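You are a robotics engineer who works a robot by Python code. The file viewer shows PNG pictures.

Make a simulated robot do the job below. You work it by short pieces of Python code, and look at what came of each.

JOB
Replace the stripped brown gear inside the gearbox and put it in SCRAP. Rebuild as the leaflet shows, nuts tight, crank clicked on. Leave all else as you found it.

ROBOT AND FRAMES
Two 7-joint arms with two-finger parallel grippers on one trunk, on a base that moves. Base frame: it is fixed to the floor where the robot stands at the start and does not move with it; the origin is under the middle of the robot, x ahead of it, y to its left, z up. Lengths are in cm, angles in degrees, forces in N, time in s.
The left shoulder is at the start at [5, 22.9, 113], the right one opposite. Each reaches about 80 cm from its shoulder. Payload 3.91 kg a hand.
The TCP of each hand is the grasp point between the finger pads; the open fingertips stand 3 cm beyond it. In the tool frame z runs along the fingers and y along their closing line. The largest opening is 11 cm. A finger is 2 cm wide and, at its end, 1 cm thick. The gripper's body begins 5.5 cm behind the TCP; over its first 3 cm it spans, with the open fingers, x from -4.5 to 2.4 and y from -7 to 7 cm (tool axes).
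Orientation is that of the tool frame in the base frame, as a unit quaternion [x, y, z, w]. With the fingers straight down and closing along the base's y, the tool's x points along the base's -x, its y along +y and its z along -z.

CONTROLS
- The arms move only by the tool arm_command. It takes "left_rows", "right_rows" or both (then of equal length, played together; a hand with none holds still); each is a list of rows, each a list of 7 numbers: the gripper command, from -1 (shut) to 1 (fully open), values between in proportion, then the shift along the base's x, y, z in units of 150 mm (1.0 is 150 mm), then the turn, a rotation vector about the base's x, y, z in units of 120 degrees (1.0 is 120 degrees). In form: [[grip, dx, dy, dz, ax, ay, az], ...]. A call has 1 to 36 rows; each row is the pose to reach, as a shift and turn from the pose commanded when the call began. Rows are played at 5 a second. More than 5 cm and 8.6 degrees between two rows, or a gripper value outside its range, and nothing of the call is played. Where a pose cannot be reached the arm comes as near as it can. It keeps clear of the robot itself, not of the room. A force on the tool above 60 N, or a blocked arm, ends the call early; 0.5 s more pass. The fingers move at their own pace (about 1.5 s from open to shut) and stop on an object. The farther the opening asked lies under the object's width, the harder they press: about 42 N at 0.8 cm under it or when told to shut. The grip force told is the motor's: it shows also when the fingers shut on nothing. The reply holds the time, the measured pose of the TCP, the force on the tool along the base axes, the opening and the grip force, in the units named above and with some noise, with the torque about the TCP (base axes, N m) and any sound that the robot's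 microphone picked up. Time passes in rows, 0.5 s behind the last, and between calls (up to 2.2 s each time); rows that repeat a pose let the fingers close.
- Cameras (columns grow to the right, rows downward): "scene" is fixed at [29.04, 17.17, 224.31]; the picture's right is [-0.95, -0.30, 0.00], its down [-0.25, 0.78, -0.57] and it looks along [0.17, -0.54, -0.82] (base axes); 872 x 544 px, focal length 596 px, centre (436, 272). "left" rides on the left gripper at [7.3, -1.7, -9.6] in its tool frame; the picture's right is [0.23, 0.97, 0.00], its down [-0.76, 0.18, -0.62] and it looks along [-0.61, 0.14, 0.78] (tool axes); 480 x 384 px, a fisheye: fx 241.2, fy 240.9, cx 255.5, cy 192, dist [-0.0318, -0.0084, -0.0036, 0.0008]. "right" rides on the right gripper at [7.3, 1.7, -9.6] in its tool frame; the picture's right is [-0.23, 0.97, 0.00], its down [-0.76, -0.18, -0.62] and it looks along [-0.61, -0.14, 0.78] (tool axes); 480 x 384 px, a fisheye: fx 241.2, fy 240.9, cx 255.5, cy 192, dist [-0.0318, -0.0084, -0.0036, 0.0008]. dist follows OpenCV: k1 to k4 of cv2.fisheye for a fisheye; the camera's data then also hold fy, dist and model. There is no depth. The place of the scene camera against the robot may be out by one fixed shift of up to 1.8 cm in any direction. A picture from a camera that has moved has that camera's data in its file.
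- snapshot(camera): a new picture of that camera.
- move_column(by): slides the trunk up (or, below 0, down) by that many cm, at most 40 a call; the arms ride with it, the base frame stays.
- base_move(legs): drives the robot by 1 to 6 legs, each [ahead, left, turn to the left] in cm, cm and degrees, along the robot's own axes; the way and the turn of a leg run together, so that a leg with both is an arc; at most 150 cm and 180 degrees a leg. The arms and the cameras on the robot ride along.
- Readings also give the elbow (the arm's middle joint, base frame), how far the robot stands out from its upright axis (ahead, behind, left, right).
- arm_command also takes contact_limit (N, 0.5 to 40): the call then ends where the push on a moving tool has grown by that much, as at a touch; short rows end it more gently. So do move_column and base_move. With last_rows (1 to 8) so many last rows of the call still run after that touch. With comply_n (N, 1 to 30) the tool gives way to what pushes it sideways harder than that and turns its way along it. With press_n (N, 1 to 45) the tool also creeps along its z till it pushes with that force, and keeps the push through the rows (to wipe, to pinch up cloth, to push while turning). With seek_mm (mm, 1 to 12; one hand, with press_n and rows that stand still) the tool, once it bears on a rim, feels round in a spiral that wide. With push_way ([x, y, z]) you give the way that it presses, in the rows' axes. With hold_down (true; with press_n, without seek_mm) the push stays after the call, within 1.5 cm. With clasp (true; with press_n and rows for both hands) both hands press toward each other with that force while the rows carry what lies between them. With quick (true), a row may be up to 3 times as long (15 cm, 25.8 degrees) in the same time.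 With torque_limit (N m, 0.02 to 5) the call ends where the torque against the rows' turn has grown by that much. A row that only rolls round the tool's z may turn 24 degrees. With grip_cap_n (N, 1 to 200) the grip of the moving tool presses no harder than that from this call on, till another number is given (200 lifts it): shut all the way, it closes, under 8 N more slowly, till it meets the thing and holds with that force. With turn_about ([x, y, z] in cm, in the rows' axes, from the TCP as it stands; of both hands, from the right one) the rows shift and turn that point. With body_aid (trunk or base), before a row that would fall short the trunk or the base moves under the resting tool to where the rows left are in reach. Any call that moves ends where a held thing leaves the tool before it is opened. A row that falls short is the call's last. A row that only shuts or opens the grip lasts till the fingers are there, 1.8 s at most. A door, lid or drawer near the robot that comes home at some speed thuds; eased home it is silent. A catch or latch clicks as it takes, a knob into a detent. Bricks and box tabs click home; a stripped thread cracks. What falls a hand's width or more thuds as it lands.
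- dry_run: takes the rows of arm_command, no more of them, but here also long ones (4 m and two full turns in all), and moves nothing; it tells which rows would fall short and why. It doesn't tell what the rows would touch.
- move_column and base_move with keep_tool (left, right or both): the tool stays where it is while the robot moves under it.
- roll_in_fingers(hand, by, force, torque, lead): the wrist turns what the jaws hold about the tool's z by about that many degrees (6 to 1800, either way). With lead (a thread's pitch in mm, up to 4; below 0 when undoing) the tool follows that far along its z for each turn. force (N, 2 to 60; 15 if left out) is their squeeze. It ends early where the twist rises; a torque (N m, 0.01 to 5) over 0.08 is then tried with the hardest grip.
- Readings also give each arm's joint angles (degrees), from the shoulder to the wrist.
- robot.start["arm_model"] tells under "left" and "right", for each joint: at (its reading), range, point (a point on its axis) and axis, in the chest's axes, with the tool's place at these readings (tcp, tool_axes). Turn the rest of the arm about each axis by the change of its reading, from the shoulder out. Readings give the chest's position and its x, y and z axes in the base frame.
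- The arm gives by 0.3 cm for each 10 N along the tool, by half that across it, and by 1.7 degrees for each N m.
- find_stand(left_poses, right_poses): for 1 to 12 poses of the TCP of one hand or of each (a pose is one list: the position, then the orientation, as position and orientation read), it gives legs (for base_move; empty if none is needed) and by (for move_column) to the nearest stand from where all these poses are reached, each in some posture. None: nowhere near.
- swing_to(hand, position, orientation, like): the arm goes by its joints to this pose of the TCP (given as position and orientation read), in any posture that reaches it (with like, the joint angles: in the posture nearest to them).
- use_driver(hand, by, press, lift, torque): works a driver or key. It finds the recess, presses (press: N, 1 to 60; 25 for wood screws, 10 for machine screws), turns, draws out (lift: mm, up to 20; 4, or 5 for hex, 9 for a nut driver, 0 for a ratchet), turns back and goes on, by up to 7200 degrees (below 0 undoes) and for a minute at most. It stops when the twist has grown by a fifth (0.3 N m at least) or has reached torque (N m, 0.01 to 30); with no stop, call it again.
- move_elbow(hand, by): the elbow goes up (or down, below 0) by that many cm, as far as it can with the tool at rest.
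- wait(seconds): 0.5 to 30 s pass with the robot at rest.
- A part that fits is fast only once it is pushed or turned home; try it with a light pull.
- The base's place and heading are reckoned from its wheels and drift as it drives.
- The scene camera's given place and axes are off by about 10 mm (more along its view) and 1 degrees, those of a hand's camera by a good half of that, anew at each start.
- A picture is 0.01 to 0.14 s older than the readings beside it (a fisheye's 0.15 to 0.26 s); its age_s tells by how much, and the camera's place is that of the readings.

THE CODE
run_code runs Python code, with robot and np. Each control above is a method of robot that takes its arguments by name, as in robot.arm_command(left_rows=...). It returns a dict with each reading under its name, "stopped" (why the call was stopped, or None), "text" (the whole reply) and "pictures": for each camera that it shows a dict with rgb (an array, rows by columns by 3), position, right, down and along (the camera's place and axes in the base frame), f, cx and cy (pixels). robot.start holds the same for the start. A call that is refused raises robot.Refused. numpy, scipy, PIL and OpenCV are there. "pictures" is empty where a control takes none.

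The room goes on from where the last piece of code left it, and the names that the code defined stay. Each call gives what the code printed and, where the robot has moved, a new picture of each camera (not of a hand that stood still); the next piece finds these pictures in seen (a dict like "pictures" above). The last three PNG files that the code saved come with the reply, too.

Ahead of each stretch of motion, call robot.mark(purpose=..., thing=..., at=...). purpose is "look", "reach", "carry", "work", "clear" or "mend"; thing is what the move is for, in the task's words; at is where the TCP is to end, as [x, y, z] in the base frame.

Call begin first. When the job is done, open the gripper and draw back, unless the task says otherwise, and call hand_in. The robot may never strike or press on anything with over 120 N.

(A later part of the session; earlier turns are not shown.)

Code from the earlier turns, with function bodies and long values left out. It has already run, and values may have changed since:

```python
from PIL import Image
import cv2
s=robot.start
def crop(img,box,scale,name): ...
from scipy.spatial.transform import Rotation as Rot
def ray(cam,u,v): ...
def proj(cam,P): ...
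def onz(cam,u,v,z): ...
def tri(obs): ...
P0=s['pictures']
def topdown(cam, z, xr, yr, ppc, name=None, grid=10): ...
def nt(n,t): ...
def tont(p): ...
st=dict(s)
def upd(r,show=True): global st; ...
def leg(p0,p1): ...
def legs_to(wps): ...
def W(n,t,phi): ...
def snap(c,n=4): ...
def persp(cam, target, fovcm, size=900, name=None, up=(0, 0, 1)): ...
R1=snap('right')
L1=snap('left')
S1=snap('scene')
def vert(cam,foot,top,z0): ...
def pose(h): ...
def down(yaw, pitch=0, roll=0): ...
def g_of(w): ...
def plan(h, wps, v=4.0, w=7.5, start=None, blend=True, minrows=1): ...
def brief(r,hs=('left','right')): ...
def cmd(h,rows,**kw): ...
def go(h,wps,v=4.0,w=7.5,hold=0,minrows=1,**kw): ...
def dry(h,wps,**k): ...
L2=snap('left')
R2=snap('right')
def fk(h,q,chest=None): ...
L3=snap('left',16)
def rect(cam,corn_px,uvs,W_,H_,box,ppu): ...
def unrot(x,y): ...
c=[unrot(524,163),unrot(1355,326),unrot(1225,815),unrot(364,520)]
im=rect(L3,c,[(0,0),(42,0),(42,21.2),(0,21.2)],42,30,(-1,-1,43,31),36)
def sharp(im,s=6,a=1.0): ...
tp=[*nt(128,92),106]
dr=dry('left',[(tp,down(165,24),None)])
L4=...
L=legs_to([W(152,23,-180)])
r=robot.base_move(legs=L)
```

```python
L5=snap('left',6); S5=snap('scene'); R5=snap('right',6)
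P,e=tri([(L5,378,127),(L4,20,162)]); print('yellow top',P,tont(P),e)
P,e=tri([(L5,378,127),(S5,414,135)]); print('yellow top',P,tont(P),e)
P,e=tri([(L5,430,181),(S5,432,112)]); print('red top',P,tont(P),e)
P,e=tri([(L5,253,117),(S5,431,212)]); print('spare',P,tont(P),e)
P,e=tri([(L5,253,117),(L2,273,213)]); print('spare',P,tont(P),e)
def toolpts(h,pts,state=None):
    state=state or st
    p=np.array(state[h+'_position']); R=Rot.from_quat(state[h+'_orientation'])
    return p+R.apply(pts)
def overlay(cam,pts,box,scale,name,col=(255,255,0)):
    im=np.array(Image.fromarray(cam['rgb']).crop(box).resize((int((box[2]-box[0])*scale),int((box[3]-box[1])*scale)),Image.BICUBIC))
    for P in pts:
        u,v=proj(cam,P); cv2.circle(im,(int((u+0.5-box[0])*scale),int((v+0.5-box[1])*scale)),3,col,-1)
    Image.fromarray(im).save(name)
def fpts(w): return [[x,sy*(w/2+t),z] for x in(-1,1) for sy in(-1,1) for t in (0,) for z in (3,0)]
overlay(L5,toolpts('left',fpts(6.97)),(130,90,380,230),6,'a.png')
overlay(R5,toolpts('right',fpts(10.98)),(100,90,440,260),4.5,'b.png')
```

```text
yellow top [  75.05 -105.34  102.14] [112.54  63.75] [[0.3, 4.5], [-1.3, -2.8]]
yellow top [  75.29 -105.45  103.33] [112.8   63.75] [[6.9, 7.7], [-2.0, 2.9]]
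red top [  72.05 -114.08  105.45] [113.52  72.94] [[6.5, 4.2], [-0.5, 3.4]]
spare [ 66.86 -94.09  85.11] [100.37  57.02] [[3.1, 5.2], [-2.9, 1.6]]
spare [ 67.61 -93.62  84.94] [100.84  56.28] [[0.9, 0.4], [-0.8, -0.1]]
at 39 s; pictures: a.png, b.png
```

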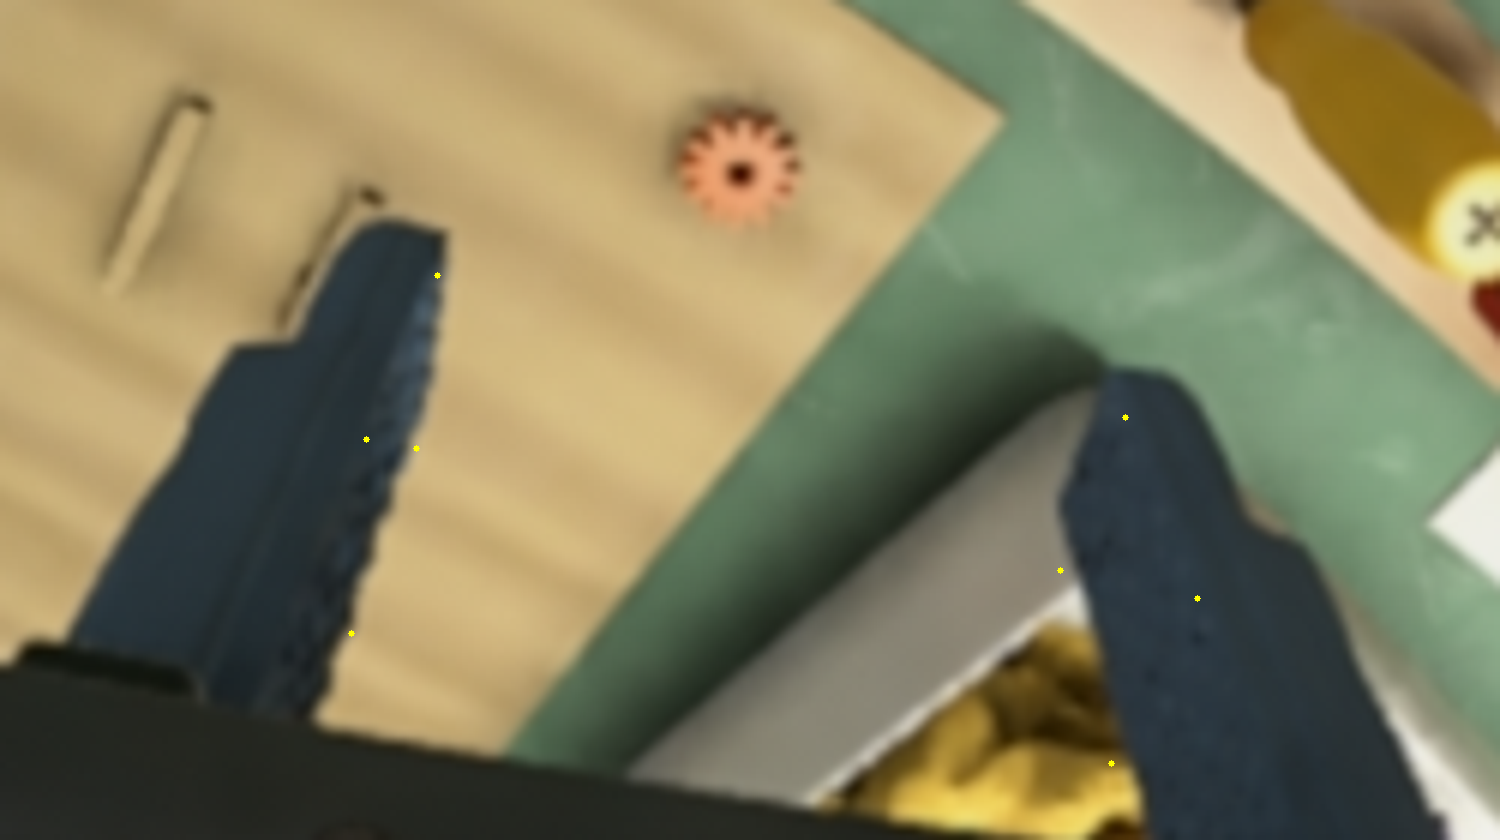

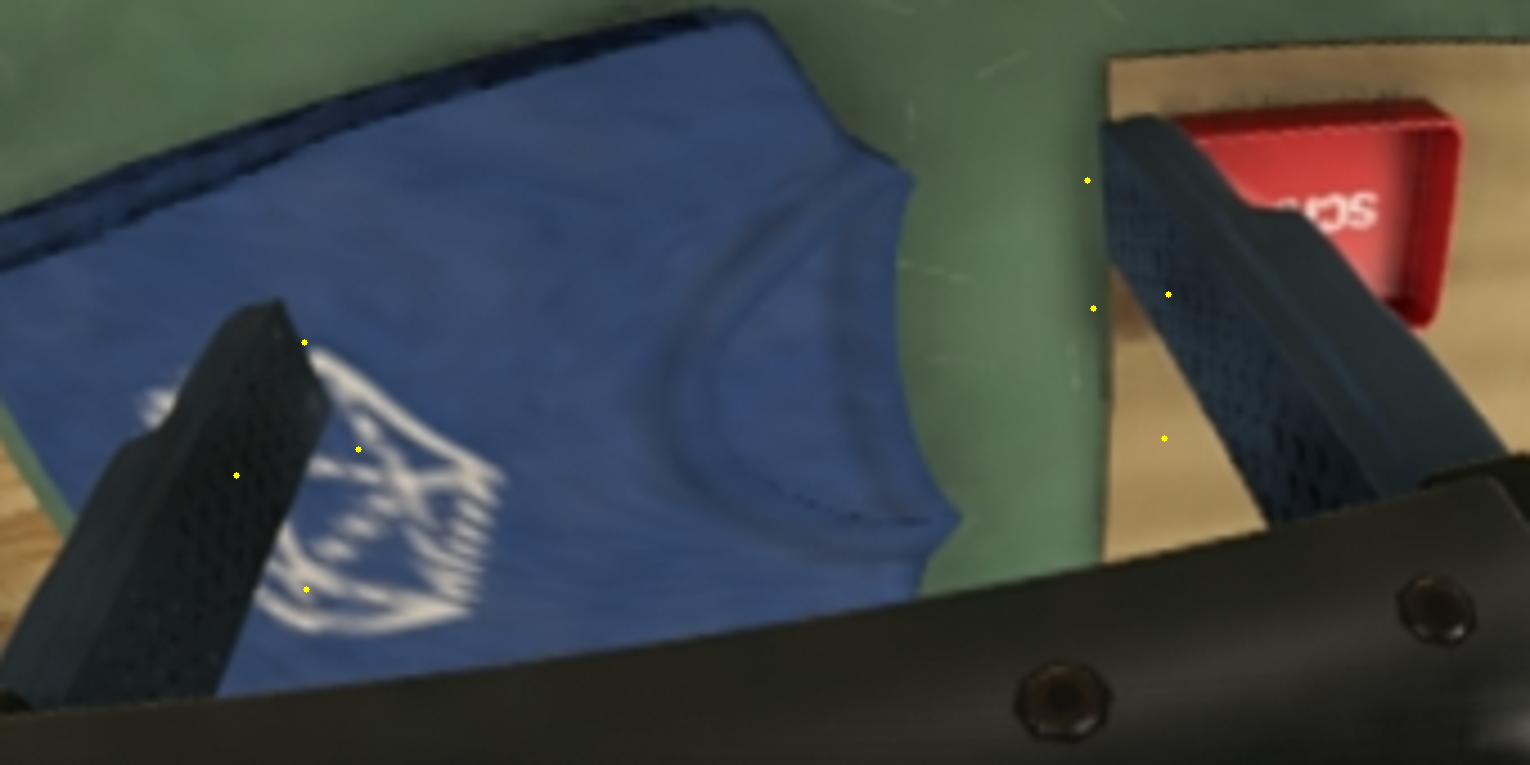

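```python
views={'left':[], 'right':[]}
def keep(h,n=6,tag=''):
    c=snap(h,n); c['tcp']=np.array(st[h+'_position']); c['quat']=np.array(st[h+'_orientation']); c['w']=st[h+'_width']; c['tag']=tag; c['hand']=h
    views[h].append(c); return c
L5.update(tcp=np.array(st['left_position']),quat=np.array(st['left_orientation']),w=st['left_width'],tag='over spare',hand='left'); views['left'].append(L5)
robot.mark(purpose='reach',thing='spare gear',at=[67.4,-93.7,88])
r=robot.move_elbow(hand='left',by=12); upd(r,False); brief(r,('left',)); print(r['left_elbow'],tont(r['left_elbow']))
r=go('left',[([67.6,-93.4,97],down(175),g_of(5.5))]); print(r['left_elbow'],tont(r['left_elbow']))
L6=keep('left',8)
overlay(L6,toolpts('left',fpts(st['left_width'])),(130,40,380,200),6,'a.png')
```

```text
t=41.2 stopped=None
 left: p=[74.18, -93.01, 113.18] yaw=175.0 tilt=0.1 F=[-0.5, 0.4, 0.0] T=[0.0, 0.0, -0.03] w=6.97 gf=0.0 q=[152.0, 38.8, -146.4, 91.8, -46.4, 83.9, -133.3]
[93.87, -115.38, 134.15] [133.84  64.9 ]
t=43.0 stopped=None
 left: p=[67.64, -93.18, 96.92] yaw=175.1 tilt=0.1 F=[-0.5, 0.0, 0.0] T=[-0.01, 0.0, 0.0] w=5.54 gf=0.1 q=[117.2, 48.9, -125.7, 86.1, -71.1, 77.3, -130.6]
  * left joints allow a turn about the tool's z of: [40.0, -300.0]
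[86.29, -116.08, 121.78] [127.26  68.74]
at 43 s; pictures: scene, left, a.png
```

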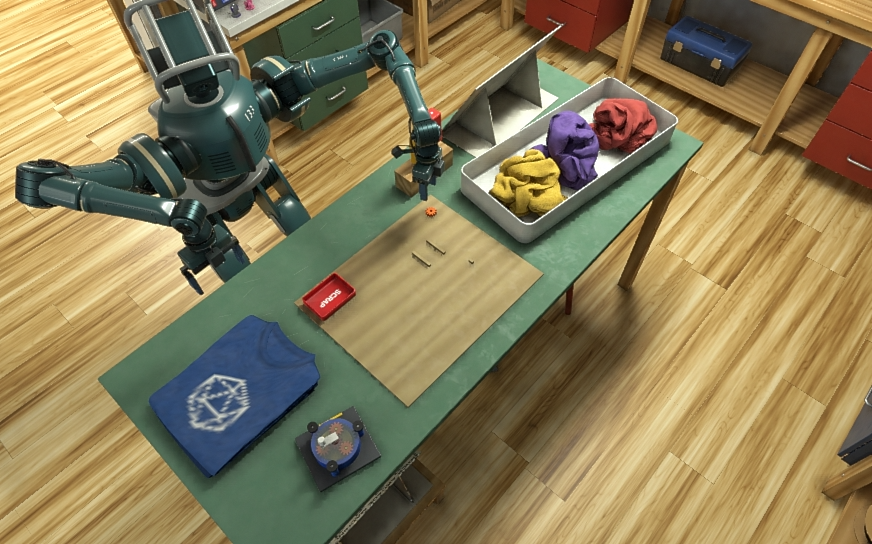

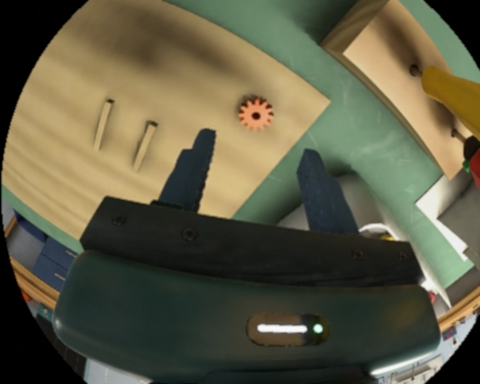

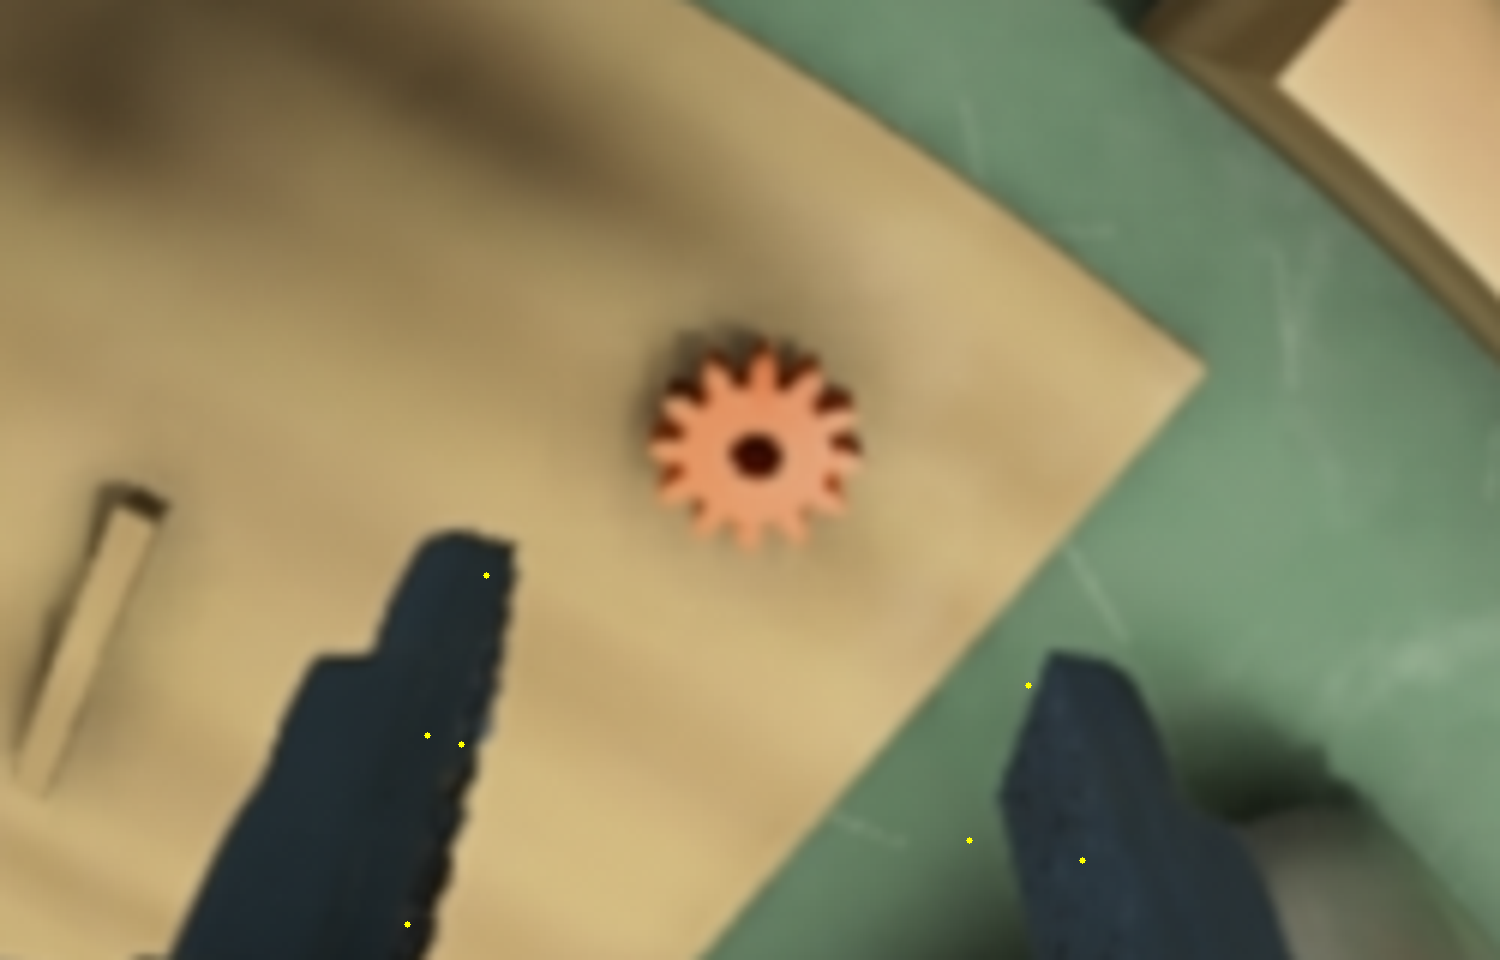

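```python
x=robot.snapshot(camera='left'); print(x.keys()); print(x['text'])
MOUNT={'left':np.array([7.3,-1.7,-9.6]),'right':np.array([7.3,1.7,-9.6])}
np.set_printoptions(precision=3)
for i in range(8):
    x=robot.snapshot(camera='left'); c=x['pictures']['left']
    print(x.get('time_s'),x.get('left_position'),c['position'],c['along'],c['right'])
for c in (L5,L6,P0['left']):
    if 'tcp' in c: p,R=c['tcp'],Rot.from_quat(c['quat'])
    else: p,R=np.array(s['left_position']),Rot.from_quat(s['left_orientation'])
    print(R.inv().apply(c['position']-p),R.inv().apply(c['right']),R.inv().apply(c['along']))
```

```text
dict_keys(['stopped', 'text', 'taken', 'pictures'])
taken
None None [ 75.11 -92.27 106.62] [-0.619 -0.088 -0.781] [ 0.142 -0.99  -0.001]
None None [ 75.11 -92.27 106.62] [-0.619 -0.088 -0.781] [ 0.142 -0.99  -0.001]
None None [ 75.11 -92.27 106.62] [-0.619 -0.088 -0.781] [ 0.142 -0.99  -0.001]
None None [ 75.11 -92.27 106.62] [-0.619 -0.088 -0.781] [ 0.142 -0.99  -0.001]
None None [ 75.11 -92.27 106.62] [-0.619 -0.088 -0.781] [ 0.142 -0.99  -0.001]
None None [ 75.11 -92.27 106.62] [-0.619 -0.088 -0.781] [ 0.142 -0.99  -0.001]
None None [ 75.11 -92.27 106.62] [-0.619 -0.088 -0.781] [ 0.142 -0.99  -0.001]
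None None [ 75.11 -92.27 106.62] [-0.619 -0.088 -0.781] [ 0.142 -0.99  -0.001]
[ 7.269 -1.821 -9.385] [ 0.225  0.974 -0.   ] [-0.607  0.141  0.782]
[ 7.363 -1.568 -9.698] [ 0.226  0.974 -0.001] [-0.609  0.142  0.781]
[ 7.3  -1.87 -9.65] [0.227 0.974 0.001] [-0.608  0.141  0.781]
at 43 s; pictures: none, as the robot has not moved
```

```python
print(L6['position']-L5['position'], np.array([67.6,-93.4,97])-[74.18,-93.01,113.18])
print('right cam rel. chest, three stances')
for c,state in ((P0['right'],s),):
    print(c['position'])
print([ (c['position'][2]) for c in (P0['right'],R1,R2,R5)],[ (c['position'][2]) for c in (P0['left'],L1,L2)])
print([np.linalg.norm(a['position']-b['position']) for a,b in ((P0['right'],P0['left']),(R1,L1),(R2,L2))])
print(seen['left']['position'],seen['left']['along'])
print(fk('left',st['left_joint angles'])[0], st['chest position'],st['robot x, y, heading'])
```

```text
[ -6.6   -0.41 -16.04] [ -6.58  -0.39 -16.18]
right cam rel. chest, three stances
[ 31.75 -26.32 117.43]
[np.float64(117.43), np.float64(117.37), np.float64(117.43), np.float64(117.44000000000001)] [np.float64(119.32), np.float64(119.29), np.float64(119.25)]
[np.float64(30.25589033560242), np.float64(30.39284455262456), np.float64(30.238012500824176)]
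[ 75.11 -92.27 106.62] [-0.619 -0.088 -0.781]
[ 67.675 -93.276  97.02 ] [127.81, -85.54, 113.09] [127.77, -85.98, 154.7]
at 43 s; pictures: none, as the robot has not moved
```

```python
def zoom(img,c,half,scale,gamma=1.0,gridstep=5):
    x0,y0=int(c[0]-half),int(c[1]-half)
    sub=img[y0:y0+2*half,x0:x0+2*half]
    im=cv2.resize(sub,None,fx=scale,fy=scale,interpolation=cv2.INTER_CUBIC)
    im=(255*(im/255.)**gamma).astype(np.uint8)
    if gridstep:
        ov=im.copy()
        for x in range(-(-x0//gridstep)*gridstep,x0+2*half,gridstep):
            X=int((x-x0+0.5)*scale); cv2.line(ov,(X,0),(X,im.shape[0]),(255,255,255),1)
        for y in range(-(-y0//gridstep)*gridstep,y0+2*half,gridstep):
            Y=int((y-y0+0.5)*scale); cv2.line(ov,(0,Y),(im.shape[1],Y),(255,255,255),1)
        im=cv2.addWeighted(ov,0.25,im,0.75,0)
        for x in range(-(-x0//10)*10,x0+2*half,10): cv2.putText(im,str(x),(int((x-x0+0.5)*scale)+2,12),0,0.45,(255,0,0),1)
        for y in range(-(-y0//10)*10,y0+2*half,10): cv2.putText(im,str(y),(2,int((y-y0+0.5)*scale)-2),0,0.45,(255,0,0),1)
    return im
def sheet(ims,cols,name):
    while len(ims)%cols: ims.append(np.zeros_like(ims[0]))
    Image.fromarray(np.vstack([np.hstack(ims[i:i+cols]) for i in range(0,len(ims),cols)])).save(name)
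sheet([zoom(L4['rgb'],(165,140),25,10),zoom(L5['rgb'],(198,143),25,10),zoom(L6['rgb'],(208,146),25,10),
       zoom(L1['rgb'],(345,174),25,10),zoom(L5['rgb'],(318,168),25,10),zoom(L6['rgb'],(308,165),25,10)],3,'a.png')
sheet([zoom(R1['rgb'],(163,172),25,10),zoom(R1['rgb'],(352,132),25,10),zoom(P0['right']['rgb'],(163,172),25,10),zoom(R2['rgb'],(352,132),25,10)],2,'b.png')
```

```text
at 43 s; pictures: a.png, b.png
```

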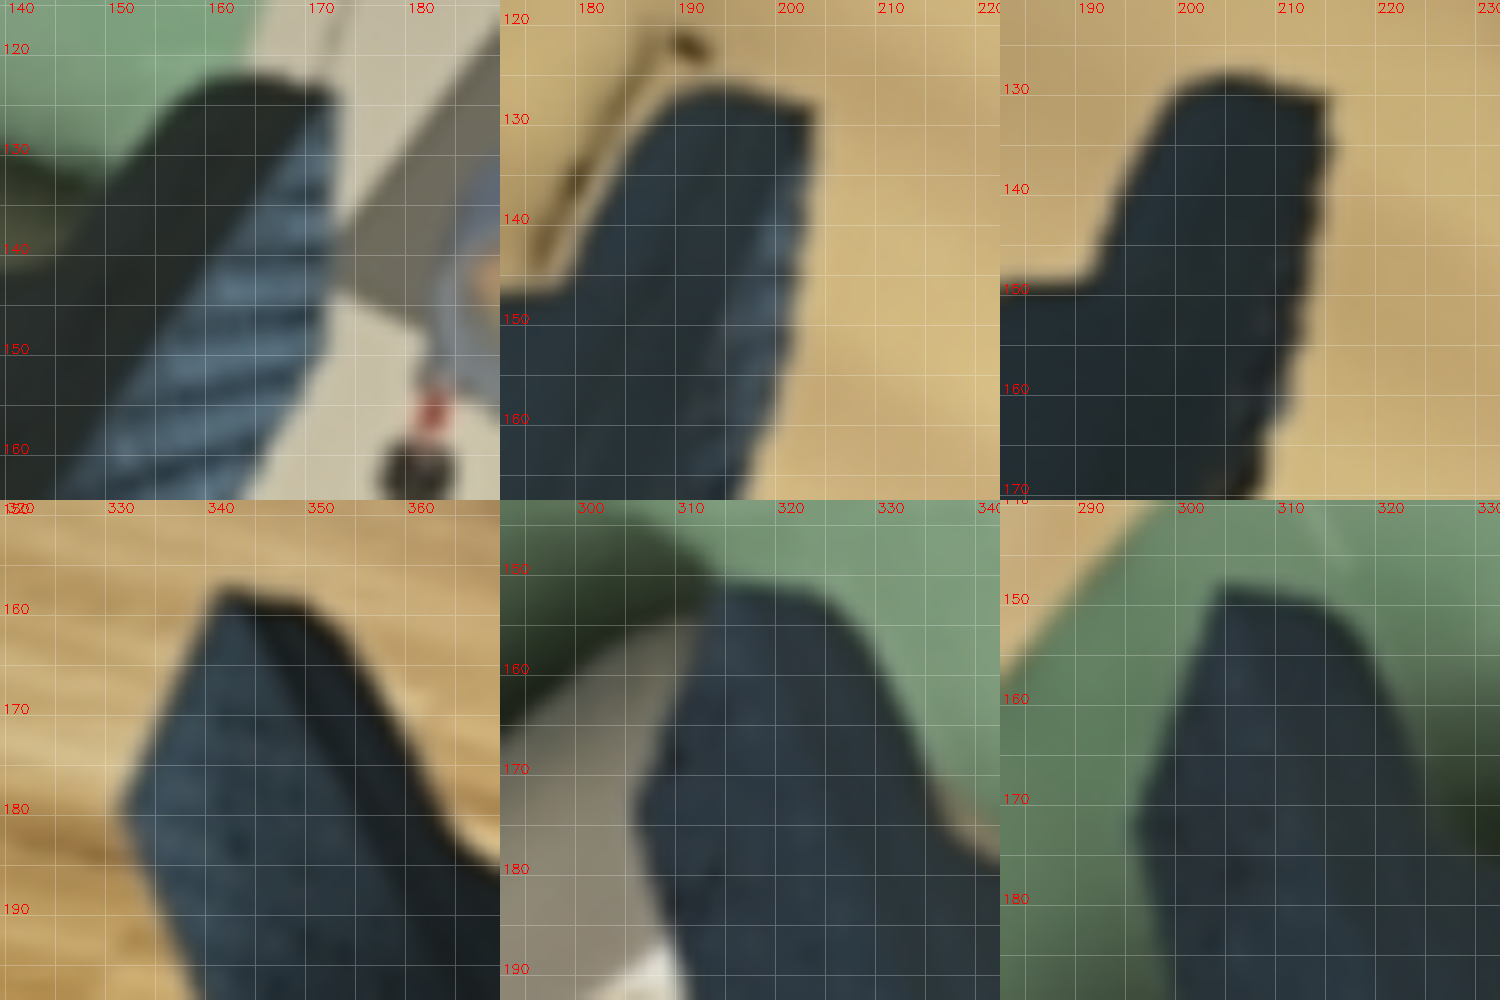

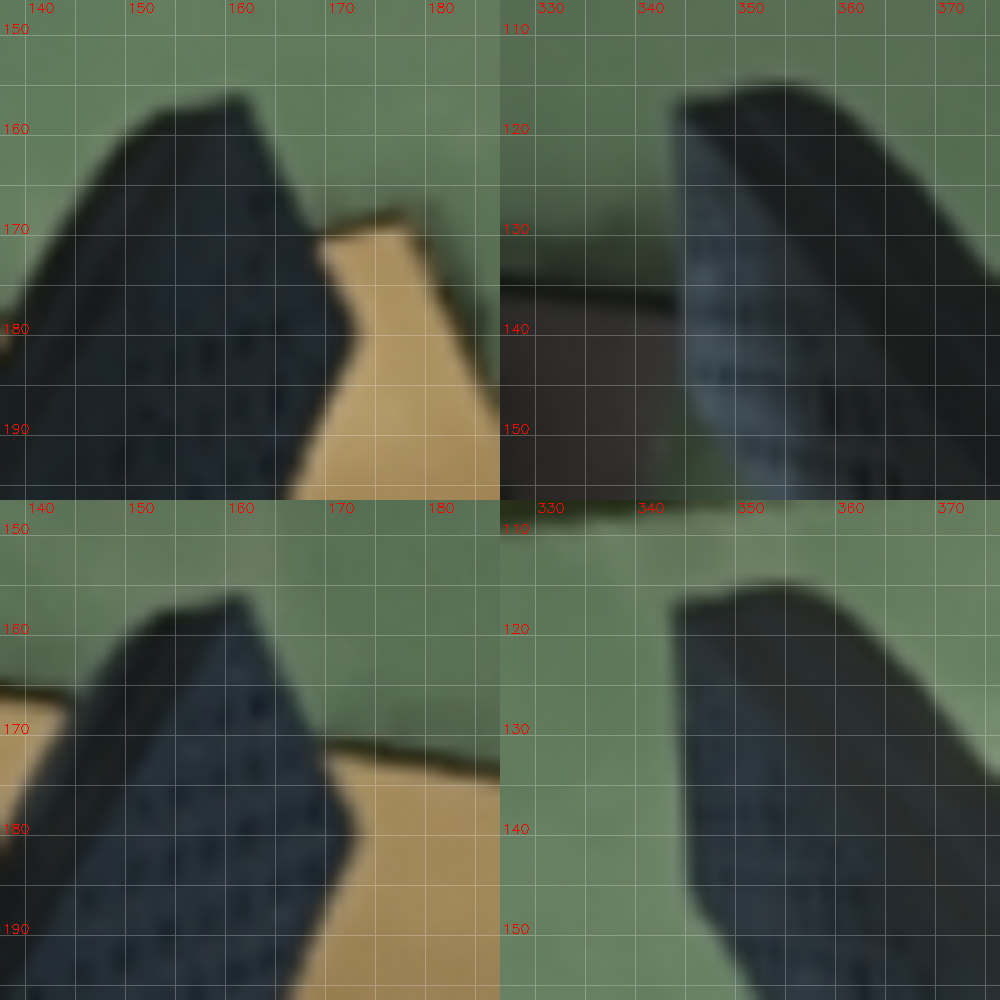

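```python
from scipy.optimize import least_squares
def nominal(h):
    c=P0[h]; R=Rot.from_quat(s[h+'_orientation'])
    sg=1 if h=='left' else -1
    rt=np.array([0.2272*sg,0.9738,0]); rt/=np.linalg.norm(rt)
    al=np.array([-0.6075,0.1417*sg,0.7815]); al-=rt*(al@rt); al/=np.linalg.norm(al)
    return MOUNT[h],np.stack([rt,np.cross(al,rt),al],1)
INTR={k:P0['left'][k] for k in ('f','fy','cx','cy','dist','model')}
CAL={'left':np.zeros(6),'right':np.zeros(6)}
def mkcam(h,p,R,x=None,rgb=None):
    x=CAL[h] if x is None else x
    m,B=nominal(h); B=Rot.from_rotvec(np.radians(x[3:6])).as_matrix()@B
    Rm=R.as_matrix(); Bw=Rm@B
    c=dict(INTR); c.update(position=np.array(p)+Rm@(m+x[:3]),right=Bw[:,0],down=Bw[:,1],along=Bw[:,2],rgb=rgb); return c
def tcp_of(c,h):
    m,B=nominal(h); Bw=np.stack([c['right'],c['down'],c['along']],1); R=Rot.from_matrix(Bw@B.T)
    return np.array(c['position'])-R.apply(m),R
FO={'left':[(10.98,-1,1,173.3,123.6),(10.98,-1,-1,172.2,151.3),(10.98,1,1,341.2,156.6),(10.98,1,-1,330.7,179.8),
 (6.97,-1,1,204.3,127.7),(6.97,1,1,314,150.3),(6.97,1,-1,305.5,174),(5.52,-1,1,215.7,129.7),(5.52,1,1,304.2,147.6),(5.52,1,-1,295.5,172)],
 'right':[(10.98,-1,1,162,155.7),(10.98,-1,-1,173.7,180),(10.98,1,1,343.3,116.6),(10.98,1,-1,345.6,146.5)]}
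I=Rot.identity()
def fres(h,x,hw,gap):
    c=mkcam(h,[0,0,0],I,x)
    return np.concatenate([proj(c,[sx*hw,sy*(w/2+gap),3.0])-[u,v] for w,sy,sx,u,v in FO[h]])
def res(z):
    o=[fres('left',z[:6],z[12],z[13])/0.4,fres('right',z[6:12],z[12],z[13])/0.4,z[:3]/0.5,z[3:6]/0.5,z[6:9]/0.5,z[9:12]/0.5,[(z[12]-1)/0.1,z[13]/0.05]]
    return np.concatenate(o)
z=least_squares(res,np.r_[np.zeros(12),1,0]).x; print(z); print(fres('left',z[:6],z[12],z[13]),fres('right',z[6:12],z[12],z[13]))
CAL['left']=z[:6]; CAL['right']=z[6:12]
def recal(c,h,p=None,R=None):
    p1,R1_=tcp_of(c,h)
    if p is None: p=(p1+c['tcp'])/2 if 'tcp' in c else p1
    return mkcam(h,p,R or R1_,rgb=c['rgb'])
c5=recal(L5,'left'); c6=recal(L6,'left'); c2=recal(L2,'left')
for nm,a,b in [('bore',(130+740/6-.5,90+173/6-.5),(130+756/6-.5,40+455/6-.5)),('mat corner',(130+1003/6-.5,90+120/6-.5),(130+1210/6-.5,40+371/6-.5)),('rail end',(130+360/6-.5,90+197/6-.5),(130+138/6-.5,40+513/6-.5))]:
    print(nm,tri([(c5,*a),(c6,*b)]))
```

```text
[-0.062 -0.078 -0.846 -0.174  0.072  0.717 -0.849  0.045  0.217  0.078 -0.041  0.132  0.982  0.064]
[ 0.015  0.011 -0.223 -0.704  0.162 -0.026  0.047 -0.217  0.042  0.459  0.596 -0.356 -0.509  0.263  0.193  0.333  0.034 -0.076 -0.396  0.286] [-0.206 -0.175  0.258  0.185  0.289  0.147 -0.353 -0.146]
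bore (array([ 58.952, -94.312,  63.621]), [[0.0, 0.0], [-0.0, -0.0]])
mat corner (array([  69.311, -100.811,   83.777]), [[0.1, 0.3], [-0.1, -0.5]])
rail end (array([ 65.094, -82.528,  85.032]), [[0.0, 1.0], [-0.1, -1.6]])
at 43 s; pictures: none, as the robot has not moved
```

```python
def td(cam,z,c,half,ppc):
    xs=c[0]+half-(np.arange(int(2*half*ppc))+0.5)/ppc; ys=c[1]+half-(np.arange(int(2*half*ppc))+0.5)/ppc
    X,Y=np.meshgrid(xs,ys,indexing='ij')
    uv=proj(cam,np.stack([X,Y,np.full_like(X,z)],-1)).astype(np.float32)
    return cv2.remap(cam['rgb'],uv[...,0],uv[...,1],cv2.INTER_CUBIC)
def edgepts(cam,a,b,n=25,L=5,ch=lambda im: im[...,0].astype(float)-im[...,1]):
    a=np.array(a,float); b=np.array(b,float); d=(b-a)/np.linalg.norm(b-a); nn=np.array([-d[1],d[0]]); G=ch(cam['rgb']).astype(np.float32); out=[]
    ts=np.arange(-L,L+.01,0.1)
    for k in np.linspace(0,1,n):
        p=a+(b-a)*k; q=(p+ts[:,None]*nn).astype(np.float32)
        v=cv2.remap(G,q[None,:,0],q[None,:,1],cv2.INTER_CUBIC)[0]; g=np.abs(np.gradient(cv2.GaussianBlur(v[None],(0,0),5)[0]))
        out.append(p+ts[np.argmax(g)]*nn)
    return np.array(out)
Image.fromarray(np.hstack([td(c5,84.5,(72,-88),22,17),td(c6,84.5,(72,-88),22,17)])).save('a.png')
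E={}
E['5a']=edgepts(c5,(200,48),(285,103)); E['6a']=edgepts(c6,(215,23),(320,94),L=6)
E['5b']=edgepts(c5,(290,118),(222,202)); E['6b']=edgepts(c6,(322,111),(240,208))
for k in 'ab':
  for zz in (83,84,85,86):
    A5=np.array([tont(onz(c5,*p,zz)) for p in E['5'+k]]); A6=np.array([tont(onz(c6,*p,zz)) for p in E['6'+k]])
    i=0 if k=='a' else 1
    f5=np.polyfit(A5[:,1-i],A5[:,i],1); f6=np.polyfit(A6[:,1-i],A6[:,i],1); m=A6[:,1-i].mean()
    print(k,zz,f5,f6,np.polyval(f5,m)-np.polyval(f6,m))
```

```text
a 83 [ -0.032 107.555] [ -0.032 107.383] 0.140047888931619
a 84 [ -0.032 107.724] [ -0.032 107.432] 0.2597308633444584
a 85 [ -0.032 107.892] [ -0.032 107.481] 0.3794138377572125
a 86 [ -0.032 108.06 ] [ -0.032 107.53 ] 0.4990968121701087
b 83 [ 0.033 58.925] [ 0.032 59.082] -0.04765117155143628
b 84 [ 0.033 58.582] [ 0.032 58.643] 0.049013883592564866
b 85 [ 0.033 58.239] [ 0.032 58.205] 0.14567893873648785
b 86 [ 0.033 57.897] [ 0.032 57.766] 0.24234399388041794
at 43 s; pictures: a.png
```

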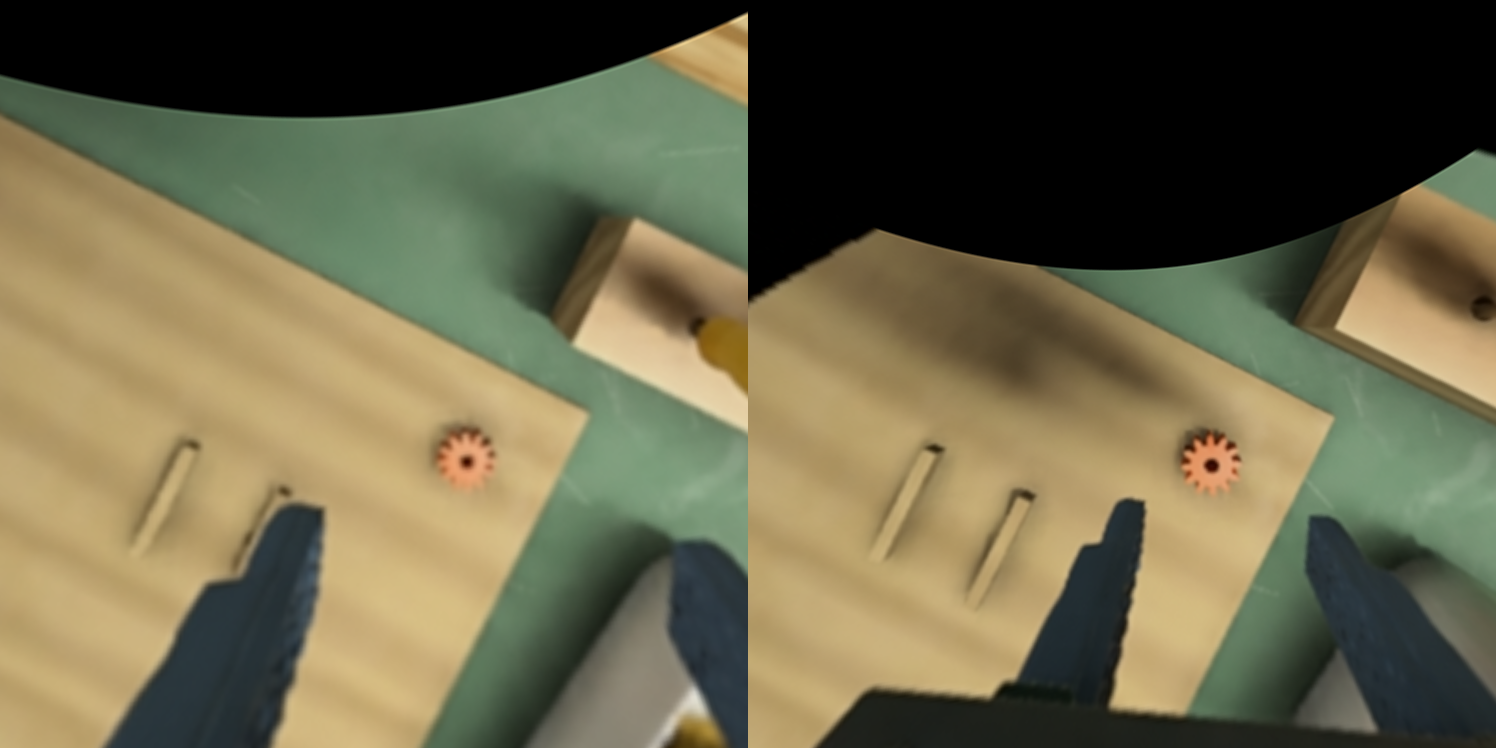

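```python
def samp(cam,P,img=None):
    uv=proj(cam,P).astype(np.float32); img=cam['rgb'].astype(np.float32) if img is None else img
    sh=uv.shape[:-1]; uv=uv.reshape(-1,sh[-1],2)
    o=cv2.remap(img,uv[...,0],uv[...,1],cv2.INTER_CUBIC); return o.reshape(*sh,-1)
def polar(cam,c,z,rs,n=360,img=None):
    a=np.radians(np.arange(n)*360/n); rs=np.array(rs)[:,None]
    P=np.stack([c[0]+rs*np.cos(a),c[1]+rs*np.sin(a),np.full((len(rs),n),float(z))],-1)
    return samp(cam,P,img),a
def tdshow(cam,z,c,half,ppc,circles=(),rays=(),gamma=1.0,grid=1):
    im=td(cam,z,c,half,ppc); im=(255*(im/255.)**gamma).astype(np.uint8)
    def px(p): return (int(round((c[1]+half-p[1])*ppc-0.5)),int(round((c[0]+half-p[0])*ppc-0.5)))
    ov=im.copy()
    if grid:
        for x in np.arange(np.ceil((c[0]-half)/grid)*grid,c[0]+half,grid):
            r_=px((x,0))[1]; cv2.line(ov,(0,r_),(im.shape[1],r_),(255,255,255),1); cv2.putText(im,f'{x:g}',(2,r_-2),0,0.45,(255,255,0),1)
        for y in np.arange(np.ceil((c[1]-half)/grid)*grid,c[1]+half,grid):
            c_=px((0,y))[0]; cv2.line(ov,(c_,0),(c_,im.shape[0]),(255,255,255),1); cv2.putText(im,f'{y:g}',(c_+2,12),0,0.45,(0,255,255),1)
        im=cv2.addWeighted(ov,0.15,im,0.85,0)
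    for p,r_ in circles: cv2.circle(im,px(p),int(round(r_*ppc)),(0,255,0),1,cv2.LINE_AA)
    for p,a,r0,r1 in rays:
        d=np.array([np.cos(np.radians(a)),np.sin(np.radians(a))]); cv2.line(im,px(np.array(p[:2])+r0*d),px(np.array(p[:2])+r1*d),(0,255,255),1,cv2.LINE_AA)
    return im
def phase(cam,c,z,rs,nt_=12,feat=lambda v:v[...,0]-v[...,1]):
    v,a=polar(cam,c,z,rs); f=feat(v).mean(0); F=(f*np.exp(1j*nt_*a)).mean()
    return (np.degrees(np.angle(F))/nt_)%(360/nt_),abs(F)
G=onz(c6,130+756/6-.5,40+455/6-.5,85.4); ph,amp=phase(c6,G,85.4,[1.35,1.45,1.55]); print(G,ph,amp,phase(c6,G,85.4,[1.35,1.45,1.55],feat=lambda v:v[...,0]))
Image.fromarray(tdshow(c6,85.4,G,3,140,[(G,1.75),(G,0.4)],[(G,ph+30*k,1,2.1) for k in range(12)])).save('a.png')
```

```text
[ 66.952 -93.221  85.4  ] 3.5316505719709954 4.447232916663899 (np.float64(3.088837906106735), np.float64(22.098236894268965))
at 43 s; pictures: a.png
```

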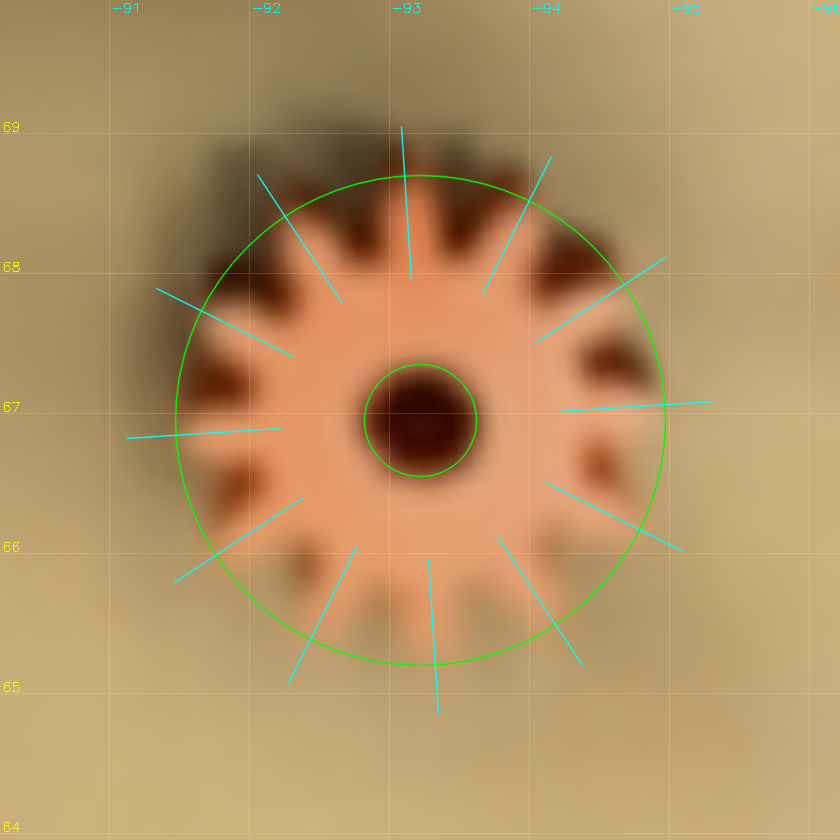

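```python
LOG=[]; stance=[1]
def log(r):
    if 'left_joint angles' not in r: return
    LOG.append(dict(stance=stance[0],t=r['time_s'],chest=np.array(r['chest position']),axes=np.array(r['chest axes']),trunk=r['trunk travel left (down, up)'][0],
        **{h:dict(q=np.array(r[h+'_joint angles']),p=np.array(r[h+'_position']),quat=np.array(r[h+'_orientation']),F=np.array(r[h+'_wrist_force']),T=np.array(r[h+'_torque']),
           cam=(tcp_of(r['pictures'][h],h)[0] if h in r.get('pictures',{}) else None)) for h in ('left','right')}))
def upd(r,show=False):
    st.update({k:v for k,v in r.items() if k!='pictures'}); log(r)
    if show: print(r['text'])
    return r
log(st)
Z0=(np.zeros(3),np.eye(3))
def chest_est():
    Ls=[l for l in LOG if l['stance']==stance[0]]
    ca=Rot.from_matrix(np.array([l['axes'].T for l in Ls])).mean().as_matrix()
    cs=[]
    for l in Ls:
        cs.append(l['chest'])
        for h in ('left','right'):
            f=ca@fk(h,l[h]['q'],Z0)[0]; cs.append(l[h]['p']-f)
            if l[h]['cam'] is not None: cs.append(l[h]['cam']-f)
    return np.mean(cs,0),ca,np.std(cs,0),len(cs)
CH=[None]
def pose(h):
    ch=CH[0] or chest_est()[:2]
    p,Rm,_=fk(h,st[h+'_joint angles'],ch); return p,Rot.from_matrix(Rm)
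def keep(h,n=6,tag=''):
    c=snap(h,n); c.update(q=np.array(st[h+'_joint angles']),w=st[h+'_width'],tag=tag,hand=h,stance=stance[0],tcp=np.array(st[h+'_position']),quat=np.array(st[h+'_orientation']))
    views[h].append(c); p,R=pose(h); k=mkcam(h,p,R,rgb=c['rgb']); k['raw']=c; k['p']=p; k['R']=R; return k
def yt(R):
    M=R.as_matrix(); return np.degrees(np.arctan2(-M[1,0],-M[0,0])),np.degrees(np.arccos(np.clip(-M[2,2],-1,1)))
def brief(r,hs=('left','right')):
    o=f"t={r['time_s']} stopped={r['stopped']}"
    for h in hs:
        p,R=pose(h); y,t=yt(R)
        o+=f"\n {h}: p={np.round(p,2)} (read {r[h+'_position']}) yaw={y:.1f} tilt={t:.1f} F={r[h+'_wrist_force']} T={r[h+'_torque']} w={r[h+'_width']} gf={r[h+'_grasp_force']} q={r[h+'_joint angles']}"
    known={'time_s','stopped','text','pictures','trunk travel left (down, up)','robot x, y, heading','stands out','chest position','chest axes'}
    for line in r['text'].split('\n'):
        k=line.split(':')[0]
        if k in known or 'joints allow' in k or k.endswith(('_position','_orientation','_wrist_force','_torque','_width','_grasp_force','_joint angles','_elbow')): continue
        o+='\n  * '+line
    print(o)
print(chest_est(),pose('left')[0])
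robot.mark(purpose='reach',thing='spare gear',at=[66.95,-93.22,88])
r=go('left',[([66.95,-93.22,90.3],down(168),g_of(4.6))],v=3); print(r['left_elbow'],tont(r['left_elbow']),r['trunk travel left (down, up)'])
c7=keep('left',8,'spare pre')
Image.fromarray(tdshow(c7,85.4,G,3.5,130,[(G,1.7),(G,0.4)],[(G,3+30*k,1,2.1) for k in range(12)])).save('a.png')
```

```text
(array([110.808, -62.857, 115.612]), array([[-0.907, -0.42 ,  0.   ],
       [ 0.42 , -0.907,  0.   ],
       [ 0.   ,  0.   ,  1.   ]]), array([25.271, 37.91 ,  5.089]), 5) [ 50.673 -70.593  99.542]
t=45.2 stopped=stopped in row 9 (left hand): the force on the tool passed its limit at 64 N (the readings are from after the stop); the commanded pose is now the measured one
 left: p=[ 66.87 -93.11  94.97] (read [77.46, -107.28, 93.63]) yaw=169.7 tilt=2.2 F=[-2.3, 0.1, -0.9] T=[0.07, 0.11, -0.11] w=5.16 gf=0.8 q=[117.1, 84.8, -120.2, 115.9, -91.4, 86.7, -134.9]
  * stops so far: 1, the hardest at 64 N
  * stopped in row 9 (left hand): the force on the tool passed its limit at 64 N (the readings are from after the stop); the commanded pose is now the measured one
[96.95, -130.38, 114.44] [142.968  77.192] [-35.5, 14.8]
at 45 s; hardest force stop 64 N; pictures: scene, left, a.png
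```

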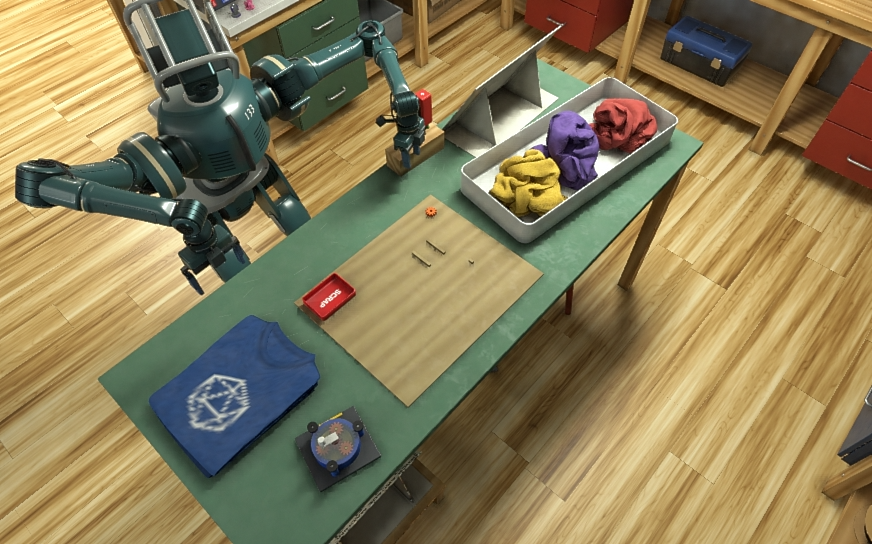

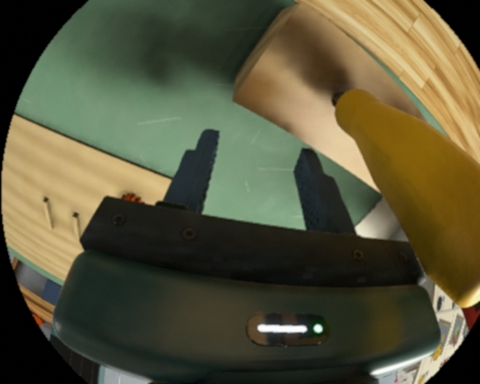

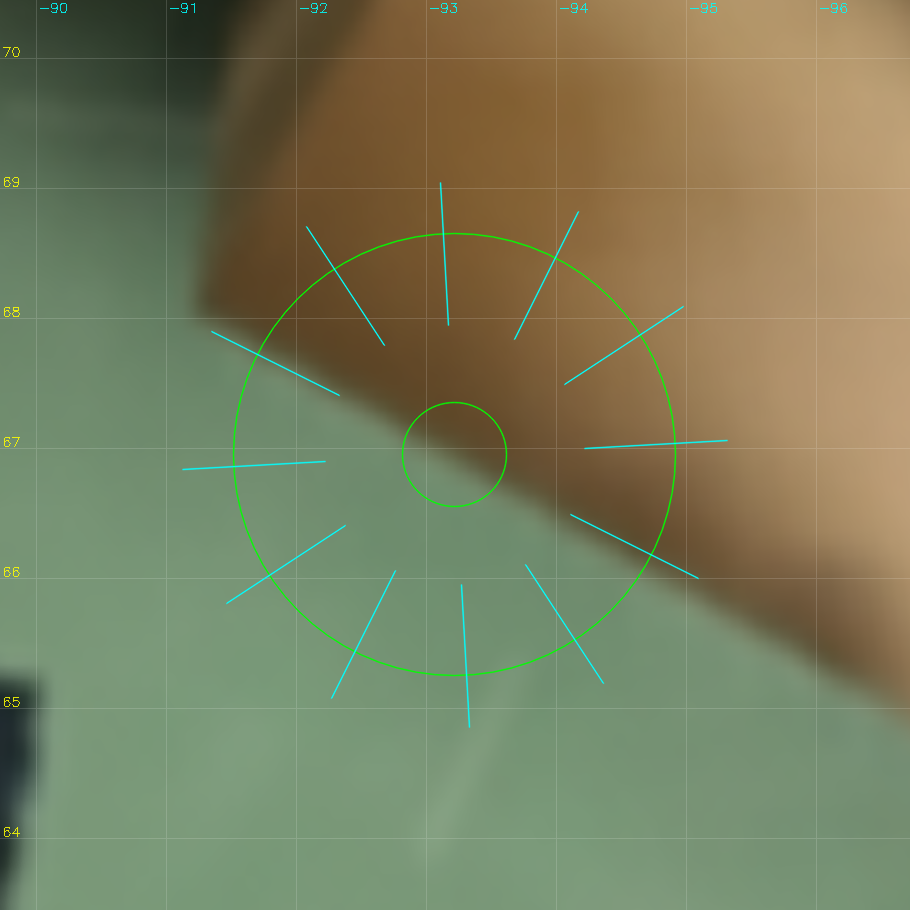

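```python
st.pop('pictures',None)
LOG[:]=LOG[1:]
stance[0]=2; LOG[-1]['stance']=2
def pose(h):
    ch=CH[0] or chest_est()[:2]
    p,Rm,_=fk(h,st[h+'_joint angles'],ch); R=Rot.from_matrix(Rm)
    e=np.linalg.norm(p-st[h+'_position']); ea=np.degrees((R*Rot.from_quat(st[h+'_orientation']).inv()).magnitude())
    if e>0.6 or ea>1.0:
        print(f'!! estimate off by {e:.2f} cm {ea:.2f} deg: using the reading'); return np.array(st[h+'_position']),Rot.from_quat(st[h+'_orientation'])
    return p,R
print(chest_est(),pose('left')[0],st['left_position'],st['chest position'],st['robot x, y, heading'])
c7=keep('left',8,'after bump'); S7=snap('scene',6)
a=cv2.resize(S5['rgb'][70:215,370:480],None,fx=6,fy=6,interpolation=cv2.INTER_CUBIC)
a0=cv2.resize(S1['rgb'][70:215,370:480],None,fx=6,fy=6,interpolation=cv2.INTER_CUBIC)
b=cv2.resize(S7['rgb'][70:215,370:480],None,fx=6,fy=6,interpolation=cv2.INTER_CUBIC)
Image.fromarray(np.hstack([a0,b])).save('a.png')
Image.fromarray(np.hstack([tdshow(c6,89,(76,-108),16,24,grid=5),tdshow(c7,89,(76,-108),16,24,grid=5)])).save('b.png')
crop(c7['rgb'],(0,0,480,384),2.6,'c.png')
```

```text
(array([127.785, -85.486, 113.419]), array([[-0.908, -0.42 ,  0.   ],
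       [ 0.42 , -0.908,  0.   ],
       [-0.   ,  0.   ,  1.   ]]), array([0.069, 0.017, 0.025]), 3) [  77.49  -107.287   93.599] [77.46, -107.28, 93.63] [127.88, -85.47, 113.39] [127.77, -86.01, 154.8]
at 45 s; pictures: a.png, b.png, c.png
```

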